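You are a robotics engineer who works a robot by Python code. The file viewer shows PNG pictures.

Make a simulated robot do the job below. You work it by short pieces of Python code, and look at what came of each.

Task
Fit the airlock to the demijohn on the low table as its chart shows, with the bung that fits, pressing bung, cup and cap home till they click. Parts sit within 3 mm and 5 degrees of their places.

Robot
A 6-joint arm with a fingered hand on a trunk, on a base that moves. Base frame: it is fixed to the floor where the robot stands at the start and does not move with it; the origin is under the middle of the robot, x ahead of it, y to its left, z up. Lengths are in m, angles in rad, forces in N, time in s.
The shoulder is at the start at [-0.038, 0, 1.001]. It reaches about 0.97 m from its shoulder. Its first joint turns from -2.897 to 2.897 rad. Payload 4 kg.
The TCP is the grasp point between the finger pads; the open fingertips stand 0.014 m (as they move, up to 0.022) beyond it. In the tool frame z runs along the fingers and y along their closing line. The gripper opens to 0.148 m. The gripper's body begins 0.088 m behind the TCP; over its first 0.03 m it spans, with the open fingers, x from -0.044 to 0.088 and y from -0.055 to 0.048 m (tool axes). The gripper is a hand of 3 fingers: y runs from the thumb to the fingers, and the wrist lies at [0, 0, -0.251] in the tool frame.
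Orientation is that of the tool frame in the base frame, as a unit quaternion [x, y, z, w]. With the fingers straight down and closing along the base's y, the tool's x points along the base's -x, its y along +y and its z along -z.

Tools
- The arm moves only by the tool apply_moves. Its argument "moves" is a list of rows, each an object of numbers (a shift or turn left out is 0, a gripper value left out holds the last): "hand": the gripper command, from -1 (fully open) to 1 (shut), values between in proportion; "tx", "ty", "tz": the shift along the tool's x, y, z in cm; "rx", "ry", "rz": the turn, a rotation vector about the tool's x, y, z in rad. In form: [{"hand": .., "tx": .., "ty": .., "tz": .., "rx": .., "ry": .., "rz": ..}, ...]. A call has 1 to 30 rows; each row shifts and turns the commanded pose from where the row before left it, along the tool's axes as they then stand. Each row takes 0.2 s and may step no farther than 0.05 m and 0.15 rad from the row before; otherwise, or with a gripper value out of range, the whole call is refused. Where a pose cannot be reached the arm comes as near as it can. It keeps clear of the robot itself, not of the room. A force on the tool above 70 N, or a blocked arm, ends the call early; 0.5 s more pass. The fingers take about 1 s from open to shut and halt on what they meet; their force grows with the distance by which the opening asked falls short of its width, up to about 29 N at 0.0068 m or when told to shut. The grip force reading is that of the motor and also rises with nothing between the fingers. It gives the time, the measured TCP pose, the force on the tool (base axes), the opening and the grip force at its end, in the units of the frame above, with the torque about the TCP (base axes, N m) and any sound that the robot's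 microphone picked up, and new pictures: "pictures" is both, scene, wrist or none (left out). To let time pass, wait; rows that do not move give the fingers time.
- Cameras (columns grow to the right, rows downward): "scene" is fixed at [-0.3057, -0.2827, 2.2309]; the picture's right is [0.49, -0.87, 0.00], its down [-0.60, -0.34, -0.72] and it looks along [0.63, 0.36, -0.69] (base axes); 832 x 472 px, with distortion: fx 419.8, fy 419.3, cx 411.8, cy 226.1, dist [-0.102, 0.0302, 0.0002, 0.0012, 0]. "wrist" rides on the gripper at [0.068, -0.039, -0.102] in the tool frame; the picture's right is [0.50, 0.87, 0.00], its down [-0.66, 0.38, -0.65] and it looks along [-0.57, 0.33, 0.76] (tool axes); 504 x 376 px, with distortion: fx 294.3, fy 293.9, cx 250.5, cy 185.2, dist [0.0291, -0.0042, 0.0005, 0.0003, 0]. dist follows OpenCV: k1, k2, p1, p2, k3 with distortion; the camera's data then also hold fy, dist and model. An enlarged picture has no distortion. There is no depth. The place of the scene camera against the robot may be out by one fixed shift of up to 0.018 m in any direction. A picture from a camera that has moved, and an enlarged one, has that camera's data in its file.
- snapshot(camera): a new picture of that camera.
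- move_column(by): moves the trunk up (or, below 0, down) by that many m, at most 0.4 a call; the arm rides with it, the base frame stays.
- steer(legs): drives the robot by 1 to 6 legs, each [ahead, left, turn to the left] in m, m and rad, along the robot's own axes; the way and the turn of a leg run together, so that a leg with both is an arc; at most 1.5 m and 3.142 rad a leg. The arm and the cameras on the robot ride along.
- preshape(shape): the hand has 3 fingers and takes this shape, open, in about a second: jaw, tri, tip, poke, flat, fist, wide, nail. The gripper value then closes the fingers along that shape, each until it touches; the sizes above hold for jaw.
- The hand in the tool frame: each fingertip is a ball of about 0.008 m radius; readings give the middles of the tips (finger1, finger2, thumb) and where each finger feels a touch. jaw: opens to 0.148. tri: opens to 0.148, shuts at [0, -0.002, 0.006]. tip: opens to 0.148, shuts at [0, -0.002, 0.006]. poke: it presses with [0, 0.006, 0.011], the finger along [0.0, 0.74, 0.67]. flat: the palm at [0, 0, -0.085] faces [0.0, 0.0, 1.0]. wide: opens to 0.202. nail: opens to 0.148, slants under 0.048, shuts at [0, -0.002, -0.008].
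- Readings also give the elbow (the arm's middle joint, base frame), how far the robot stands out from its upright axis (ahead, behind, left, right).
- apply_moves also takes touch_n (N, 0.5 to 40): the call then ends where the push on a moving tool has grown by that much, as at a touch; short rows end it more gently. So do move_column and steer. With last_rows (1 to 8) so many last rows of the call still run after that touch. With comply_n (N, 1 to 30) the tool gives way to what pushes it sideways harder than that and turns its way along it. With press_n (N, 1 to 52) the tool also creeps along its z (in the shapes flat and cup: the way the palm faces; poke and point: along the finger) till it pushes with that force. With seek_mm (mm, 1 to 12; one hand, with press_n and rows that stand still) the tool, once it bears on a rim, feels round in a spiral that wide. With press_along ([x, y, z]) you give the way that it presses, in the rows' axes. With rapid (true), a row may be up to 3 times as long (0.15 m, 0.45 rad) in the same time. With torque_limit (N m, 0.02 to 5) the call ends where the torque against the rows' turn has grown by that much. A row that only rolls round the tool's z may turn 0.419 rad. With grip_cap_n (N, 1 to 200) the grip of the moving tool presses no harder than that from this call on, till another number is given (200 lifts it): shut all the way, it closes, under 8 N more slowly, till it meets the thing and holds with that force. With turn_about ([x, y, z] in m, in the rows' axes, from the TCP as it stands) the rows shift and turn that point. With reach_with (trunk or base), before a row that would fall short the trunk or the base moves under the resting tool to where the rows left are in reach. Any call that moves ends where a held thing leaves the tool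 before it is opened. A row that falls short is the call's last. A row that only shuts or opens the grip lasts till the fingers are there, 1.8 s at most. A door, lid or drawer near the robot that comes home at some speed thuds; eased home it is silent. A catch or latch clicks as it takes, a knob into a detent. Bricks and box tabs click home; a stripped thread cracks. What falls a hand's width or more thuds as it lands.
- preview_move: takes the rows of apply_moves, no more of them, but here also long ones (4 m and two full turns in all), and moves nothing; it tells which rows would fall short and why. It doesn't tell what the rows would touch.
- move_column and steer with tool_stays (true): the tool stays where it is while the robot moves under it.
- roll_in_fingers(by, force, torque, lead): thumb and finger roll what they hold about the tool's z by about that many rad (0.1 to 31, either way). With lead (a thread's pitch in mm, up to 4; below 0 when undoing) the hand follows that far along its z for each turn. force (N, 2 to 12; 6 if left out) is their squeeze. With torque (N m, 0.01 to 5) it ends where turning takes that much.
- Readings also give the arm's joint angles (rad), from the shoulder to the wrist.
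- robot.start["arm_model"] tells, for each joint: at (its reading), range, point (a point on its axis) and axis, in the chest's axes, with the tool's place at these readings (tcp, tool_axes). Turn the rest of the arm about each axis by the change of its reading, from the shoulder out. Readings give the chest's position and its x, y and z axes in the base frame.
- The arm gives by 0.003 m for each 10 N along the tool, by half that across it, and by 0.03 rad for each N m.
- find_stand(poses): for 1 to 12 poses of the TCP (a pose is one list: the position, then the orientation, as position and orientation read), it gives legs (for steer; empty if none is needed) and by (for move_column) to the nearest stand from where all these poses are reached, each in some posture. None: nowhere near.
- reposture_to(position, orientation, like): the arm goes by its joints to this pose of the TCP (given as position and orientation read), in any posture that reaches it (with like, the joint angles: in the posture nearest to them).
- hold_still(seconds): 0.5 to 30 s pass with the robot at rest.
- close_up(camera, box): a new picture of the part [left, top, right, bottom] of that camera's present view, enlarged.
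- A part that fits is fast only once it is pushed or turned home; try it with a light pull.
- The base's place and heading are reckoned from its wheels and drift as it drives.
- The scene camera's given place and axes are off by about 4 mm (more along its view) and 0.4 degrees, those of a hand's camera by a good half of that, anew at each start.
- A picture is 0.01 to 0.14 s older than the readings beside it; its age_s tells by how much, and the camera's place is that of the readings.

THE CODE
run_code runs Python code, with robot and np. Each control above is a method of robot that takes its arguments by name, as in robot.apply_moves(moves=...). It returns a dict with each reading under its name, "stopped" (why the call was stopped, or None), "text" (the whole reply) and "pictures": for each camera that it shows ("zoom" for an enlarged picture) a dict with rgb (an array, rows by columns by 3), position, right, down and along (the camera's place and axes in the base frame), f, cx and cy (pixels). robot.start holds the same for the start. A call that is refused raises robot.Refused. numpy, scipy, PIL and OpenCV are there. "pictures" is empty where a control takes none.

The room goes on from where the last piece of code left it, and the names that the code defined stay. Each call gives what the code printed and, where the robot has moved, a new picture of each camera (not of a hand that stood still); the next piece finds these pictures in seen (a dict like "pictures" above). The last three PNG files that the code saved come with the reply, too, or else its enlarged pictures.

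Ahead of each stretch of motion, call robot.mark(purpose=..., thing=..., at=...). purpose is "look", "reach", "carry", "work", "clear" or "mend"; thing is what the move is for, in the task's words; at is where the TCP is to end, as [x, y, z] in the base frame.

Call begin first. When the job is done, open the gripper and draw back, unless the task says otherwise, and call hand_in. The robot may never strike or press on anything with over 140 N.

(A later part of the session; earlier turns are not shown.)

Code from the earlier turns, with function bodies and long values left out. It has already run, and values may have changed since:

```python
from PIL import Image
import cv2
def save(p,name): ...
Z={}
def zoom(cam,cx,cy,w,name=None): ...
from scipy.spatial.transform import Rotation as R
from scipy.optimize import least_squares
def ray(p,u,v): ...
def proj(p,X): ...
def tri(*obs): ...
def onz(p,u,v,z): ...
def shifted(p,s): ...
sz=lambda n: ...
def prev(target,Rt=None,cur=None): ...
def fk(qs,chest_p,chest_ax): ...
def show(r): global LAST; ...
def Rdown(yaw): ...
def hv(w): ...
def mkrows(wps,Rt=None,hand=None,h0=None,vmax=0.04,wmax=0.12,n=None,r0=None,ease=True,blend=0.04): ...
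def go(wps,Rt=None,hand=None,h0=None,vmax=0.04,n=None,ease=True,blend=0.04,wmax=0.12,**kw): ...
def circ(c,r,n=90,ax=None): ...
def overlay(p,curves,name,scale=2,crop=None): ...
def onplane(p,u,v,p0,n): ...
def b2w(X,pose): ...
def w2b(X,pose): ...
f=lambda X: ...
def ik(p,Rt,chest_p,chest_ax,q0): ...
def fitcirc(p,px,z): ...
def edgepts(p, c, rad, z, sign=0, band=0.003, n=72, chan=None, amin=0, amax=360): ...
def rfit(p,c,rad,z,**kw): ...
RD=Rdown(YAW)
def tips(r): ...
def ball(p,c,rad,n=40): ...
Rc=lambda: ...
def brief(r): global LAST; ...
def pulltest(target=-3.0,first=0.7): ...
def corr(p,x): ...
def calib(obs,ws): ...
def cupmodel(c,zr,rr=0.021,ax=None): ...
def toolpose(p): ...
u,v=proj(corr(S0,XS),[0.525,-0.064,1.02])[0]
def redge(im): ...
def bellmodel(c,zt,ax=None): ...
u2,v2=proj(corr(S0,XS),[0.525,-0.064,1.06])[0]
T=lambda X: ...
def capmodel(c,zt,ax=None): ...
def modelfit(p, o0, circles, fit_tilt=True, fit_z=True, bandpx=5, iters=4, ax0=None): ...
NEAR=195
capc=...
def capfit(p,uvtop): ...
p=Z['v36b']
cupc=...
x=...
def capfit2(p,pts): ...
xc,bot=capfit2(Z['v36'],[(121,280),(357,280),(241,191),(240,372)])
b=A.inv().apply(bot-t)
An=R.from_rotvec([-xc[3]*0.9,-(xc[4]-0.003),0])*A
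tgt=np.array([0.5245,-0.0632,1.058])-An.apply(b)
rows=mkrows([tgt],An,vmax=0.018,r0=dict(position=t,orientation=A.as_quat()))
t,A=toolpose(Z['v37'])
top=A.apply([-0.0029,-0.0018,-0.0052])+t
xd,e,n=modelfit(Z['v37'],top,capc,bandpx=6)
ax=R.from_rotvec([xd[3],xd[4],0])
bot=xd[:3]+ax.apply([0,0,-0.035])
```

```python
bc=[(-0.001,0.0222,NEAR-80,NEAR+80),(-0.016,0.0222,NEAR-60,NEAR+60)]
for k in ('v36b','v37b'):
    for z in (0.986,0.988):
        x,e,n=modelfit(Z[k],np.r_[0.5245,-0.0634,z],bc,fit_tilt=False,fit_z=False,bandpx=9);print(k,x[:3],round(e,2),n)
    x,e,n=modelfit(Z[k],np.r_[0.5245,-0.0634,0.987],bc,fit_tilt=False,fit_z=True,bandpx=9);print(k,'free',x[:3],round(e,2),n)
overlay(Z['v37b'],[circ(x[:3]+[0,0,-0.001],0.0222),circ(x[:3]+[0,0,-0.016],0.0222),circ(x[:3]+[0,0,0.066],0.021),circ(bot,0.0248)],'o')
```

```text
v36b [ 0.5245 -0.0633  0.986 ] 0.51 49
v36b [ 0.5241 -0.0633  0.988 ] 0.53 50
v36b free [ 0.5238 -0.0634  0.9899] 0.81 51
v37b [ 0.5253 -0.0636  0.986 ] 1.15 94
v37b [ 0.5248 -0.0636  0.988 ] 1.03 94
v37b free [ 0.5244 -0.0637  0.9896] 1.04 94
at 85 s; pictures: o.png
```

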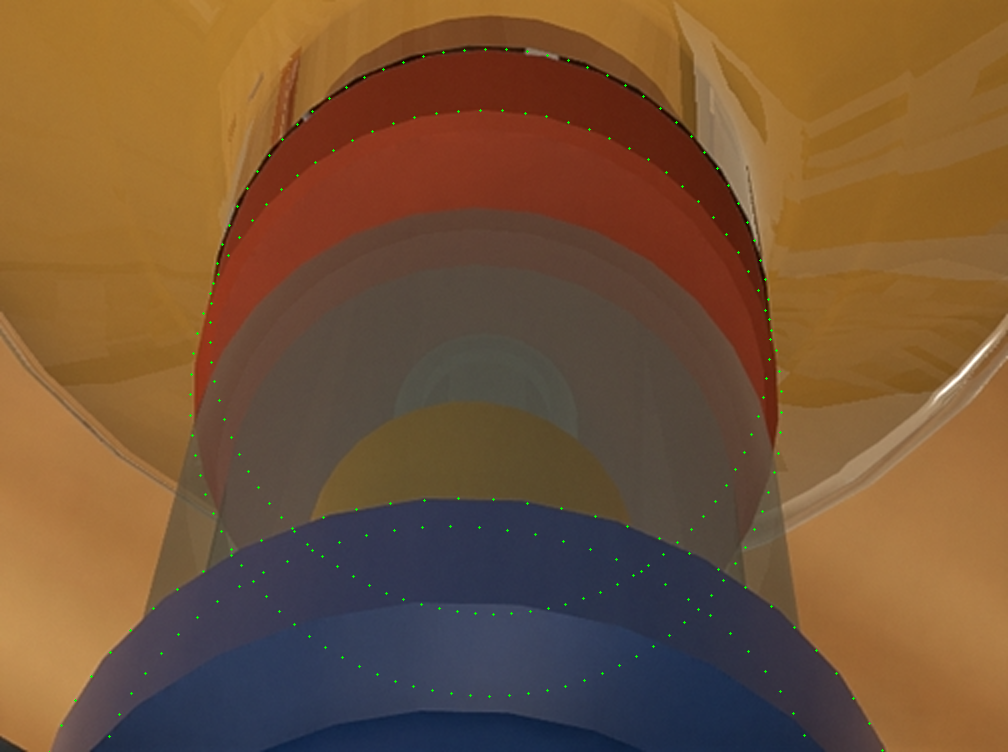

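```python
def brow(d,**k):
    v=Rc().inv().apply(np.array(d,float))*100
    return dict(tx=float(v[0]),ty=float(v[1]),tz=float(v[2]),**k)
rows=[brow([-0.0003,-0.0006,-0.002])]+[brow([0,0,-0.003])]*5
r=brief(robot.apply_moves(moves=rows,touch_n=5))
print(r['moment'])
Z['s38']=zoom('scene',u2,v2,70,'s38')
```

```text
{'stopped': "stopped in row 6: the force on the tool changed by as much as was asked; the commanded pose now lies on the row's line, as far along as the tool got", 'position': [0.5218, -0.0623, 1.075], 'orientation': [0.128, 0.992, -0.007, 0.003], 'force': [-0.3, -0.1, 3.2], 'grip_width': 0.0432}
[0.03, 0.03, -0.04]
s38 {'f': 4872.6, 'cx': -340.5, 'cy': -765.5} (474, 832, 3)
at 87 s; pictures: scene, wrist, s38.png
```

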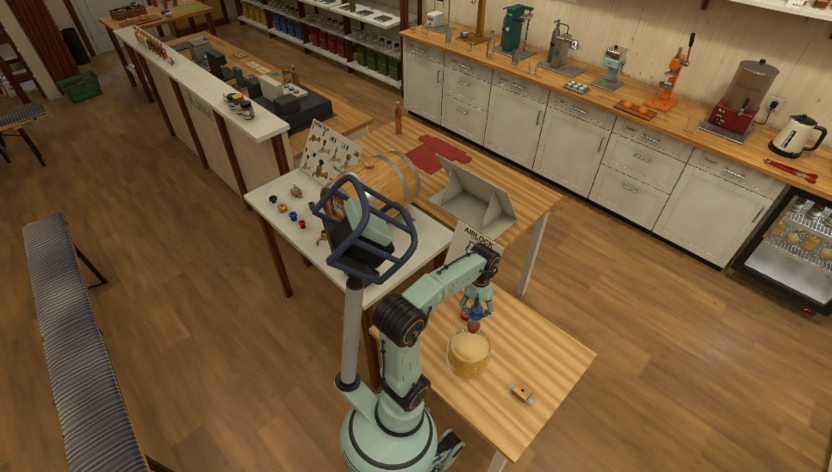

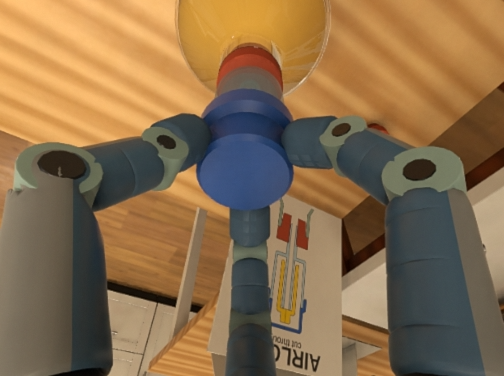

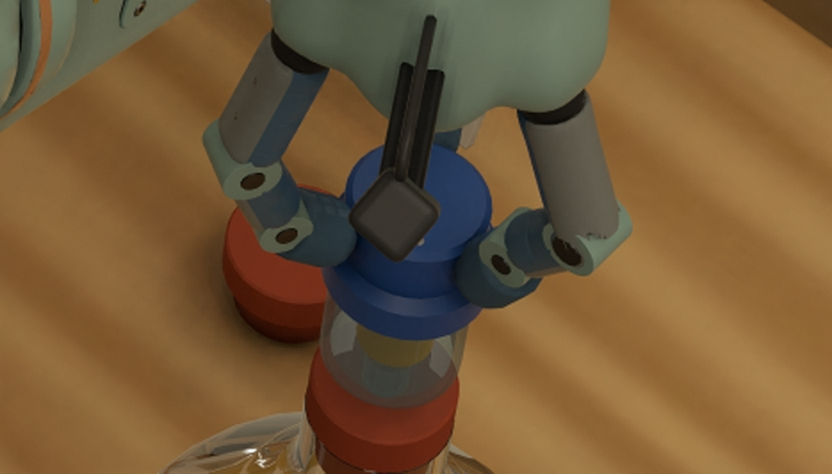

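```python
robot.mark(purpose='work',thing='blue cap',at=[0.522,-0.0623,1.073])
r=brief(robot.apply_moves(moves=[{} for _ in range(5)],press_n=18))
print(r['moment'])
Z['s39']=zoom('scene',u2,v2,70,'s39')
```

```text
{'stopped': None, 'position': [0.5229, -0.0615, 1.0725], 'orientation': [0.129, 0.992, -0.009, 0.005], 'force': [-0.1, 0.5, 18.3], 'mean force': [-0.03, 1.15, 13.33], 'grip_width': 0.0437, 'heard': 'snap'}
[-0.07, 0.06, -0.04]
s39 {'f': 4872.6, 'cx': -340.5, 'cy': -765.5} (474, 832, 3)
at 88 s; pictures: scene, wrist, s39.png
```

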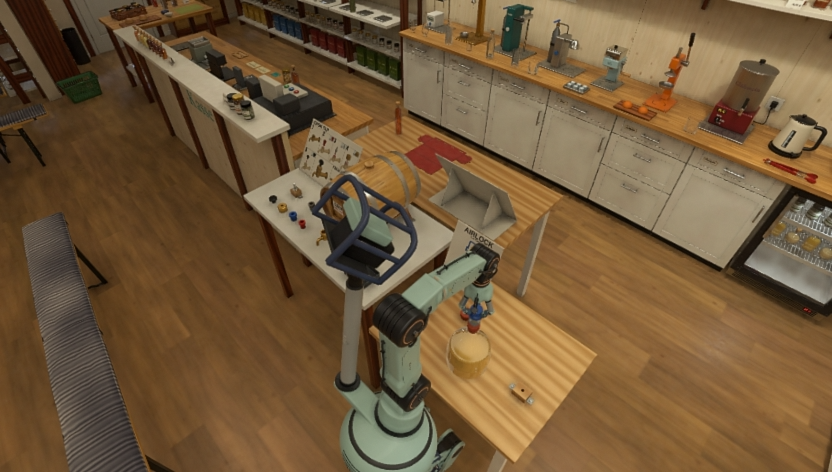

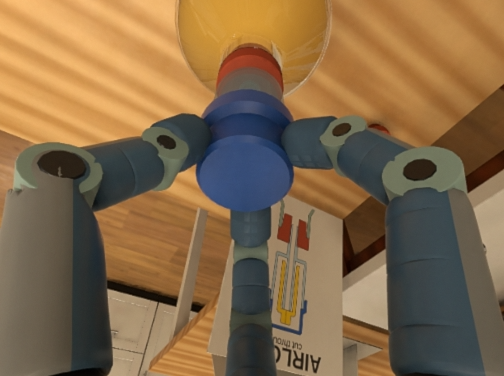

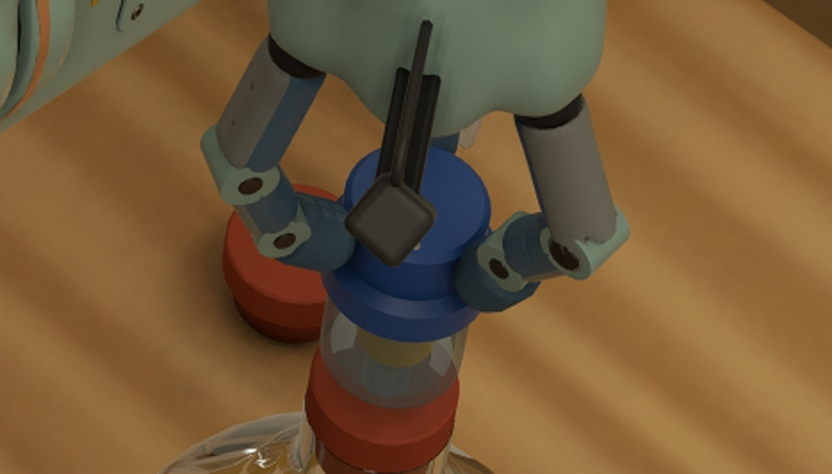

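```python
robot.mark(purpose='clear',thing='blue cap',at=[0.44,-0.045,1.18])
r=brief(robot.apply_moves(moves=[dict(tz=-0.35),dict(hand=hv(0.075))]))
r=go([[0.522,-0.062,1.16],[0.44,-0.045,1.18]],RD,hand=-1,h0=hv(0.075),pictures='both',blend=0.04)
print(r.get('heard'))
Z['s40']=zoom('scene',u,v,70,'s40');print(redge(Z['s40']['rgb']))
uw,vw=proj(r['pictures']['wrist'],[0.525,-0.064,1.03])[0]
Z['v40']=zoom('wrist',uw,vw,170,'v40')
Z['t40']=zoom('scene',480,350,220,'t40')
```

```text
{'stopped': None, 'position': [0.5228, -0.0619, 1.0709], 'orientation': [0.128, 0.992, -0.006, 0.003], 'force': [0.2, -0.1, -0.3], 'grip_width': 0.0749}
clock: 91.2
position: [0.4399, -0.0448, 1.1805]
orientation: [0.128, 0.992, 0.0, 0.002]
force: [0.3, -1.1, 0.0]
moment: [0.04, -0.03, 0.0]
grip_width: 0.1466
gripper_force: 0.0
fingertips: [[0.0707, 0.0415, 0.0058], [-0.0705, 0.0408, 0.0061], [0.0004, -0.0819, 0.0059]]
joint angles: [0.016, -0.559, 0.0, 1.85, 0.003, 1.649, -1.587]
elbow: [0.1111, 0.0481, 1.3652]
joints allow a turn about the tool's z of: [4.538, -1.396]
robot x, y, heading: [0.243, 0.0079, -0.257]
None
s40 {'f': 4861.5, 'cx': -324.3, 'cy': -842.7} (474, 832, 3)
([(np.float64(321.94), np.float64(473.18)), (np.float64(319.55), np.float64(472.78)), (np.float64(319.63), np.float64(471.28))], np.float64(417.19))
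v40 {'f': 875.7, 'cx': 371.6, 'cy': 330.2} (376, 504, 3)
t40 {'f': 1511.6, 'cx': 160.9, 'cy': -222.7} (474, 832, 3)
at 91 s; pictures: scene, wrist, s40.png, v40.png, t40.png
```

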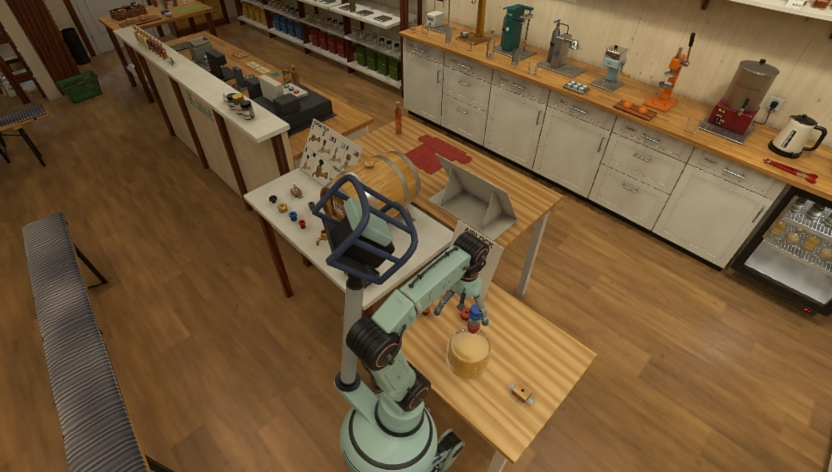

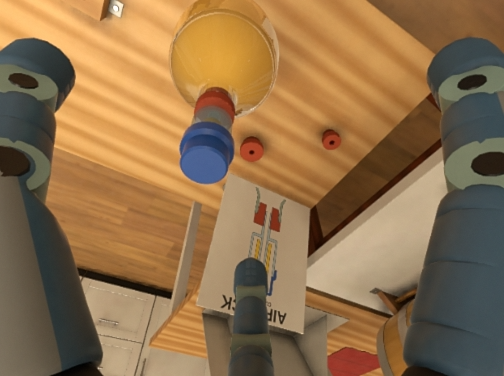

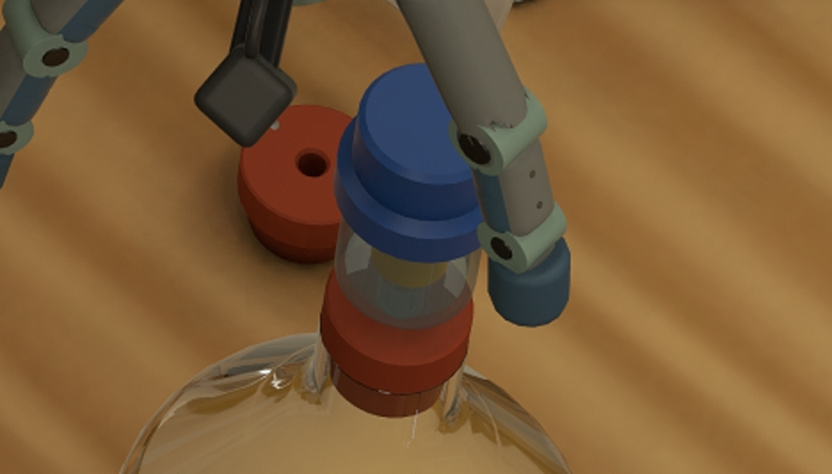

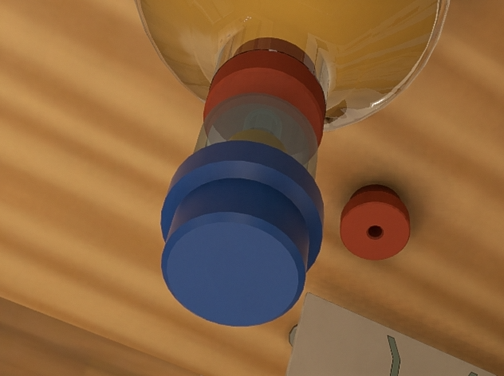

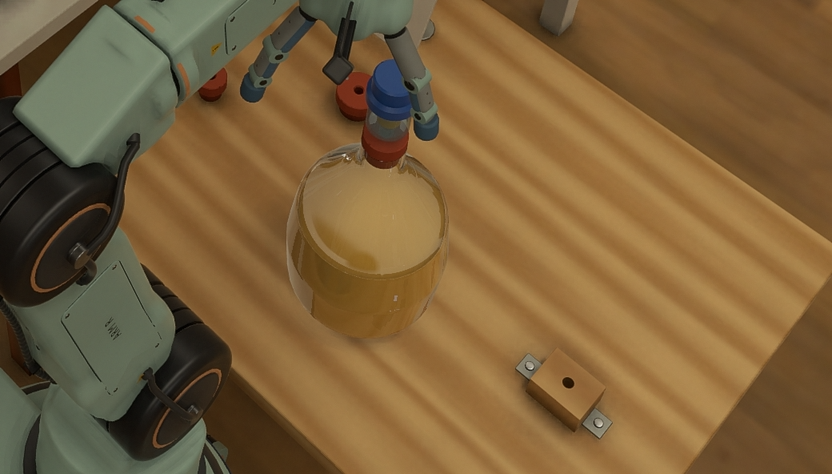

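```python
p=Z['v40']
c=fitcirc(p,[(167,272),(299,279),(235,221),(233,326)],1.078)[0]
x,e,n=modelfit(p,np.r_[c[:2],1.078],capc,bandpx=5);print('cap top',x[:3],'tilt deg',np.degrees(x[3:]),e)
xb_,e,n=modelfit(p,np.r_[x[:2],x[2]-0.0915],bc,fit_tilt=False,fit_z=False,bandpx=6);print('bung top',xb_[:3],e)
ims=[Z[k]['rgb'][230:430,305:490] for k in ('s18','s27','s40')]
Image.fromarray(cv2.resize(np.hstack(ims),None,fx=2.2,fy=2.2,interpolation=cv2.INTER_CUBIC)).save('cmp.png')
for k in ('s18','s27','s40'):
    g=cv2.GaussianBlur(Z[k]['rgb'].astype(float),(0,0),1)[322:338,395:415].mean(1);d=np.clip(np.gradient(g[:,0]-g[:,2]),0,None)**2
    print(k,'cup lower edge row',round(322+(d*np.arange(16)).sum()/d.sum(),2))
overlay(p,capmodel(x,x[2])+[circ([x[0],x[1],x[2]-0.0925],0.0222)],'o')
```

```text
cap top [ 0.5236 -0.0644  1.0807] tilt deg [0.1552 0.1088] 0.3072641754062869
bung top [ 0.5237 -0.0643  0.9892] 0.4767123076656335
s18 cup lower edge row 328.77
s27 cup lower edge row 328.68
s40 cup lower edge row 328.68
at 91 s; pictures: cmp.png, o.png
```

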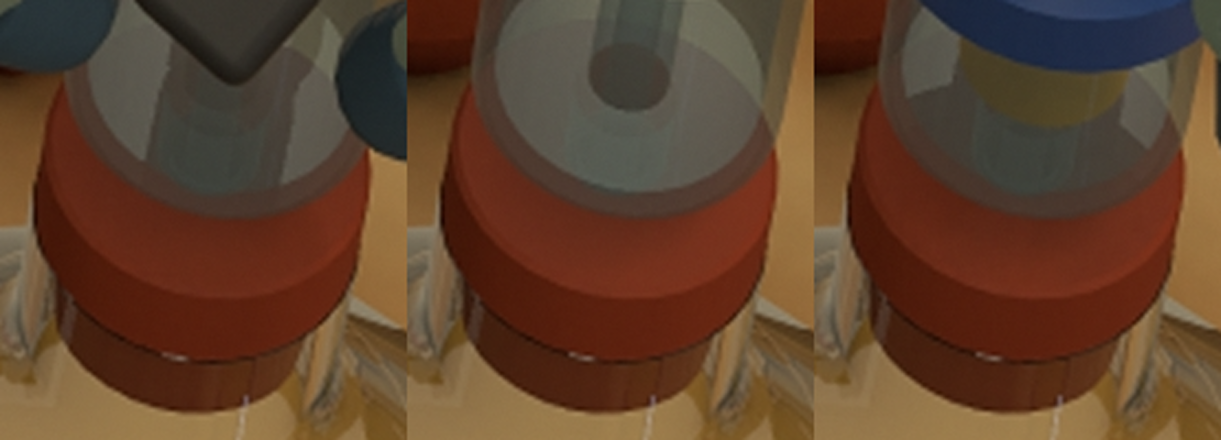

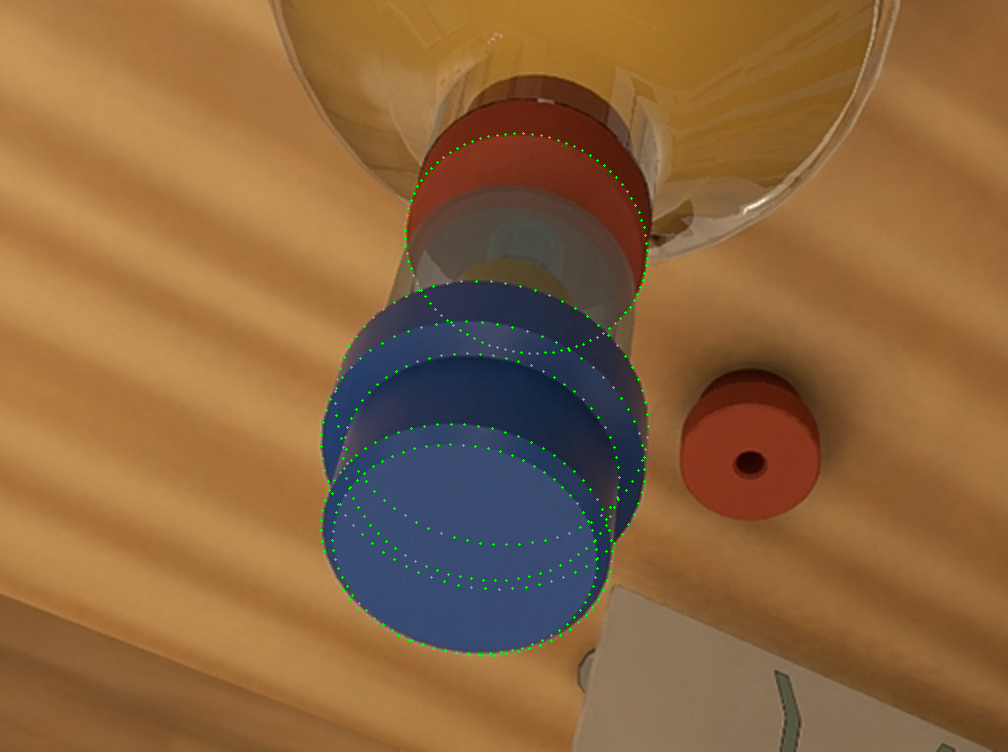

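Request:
hand_in()

```text
Handed in.
```

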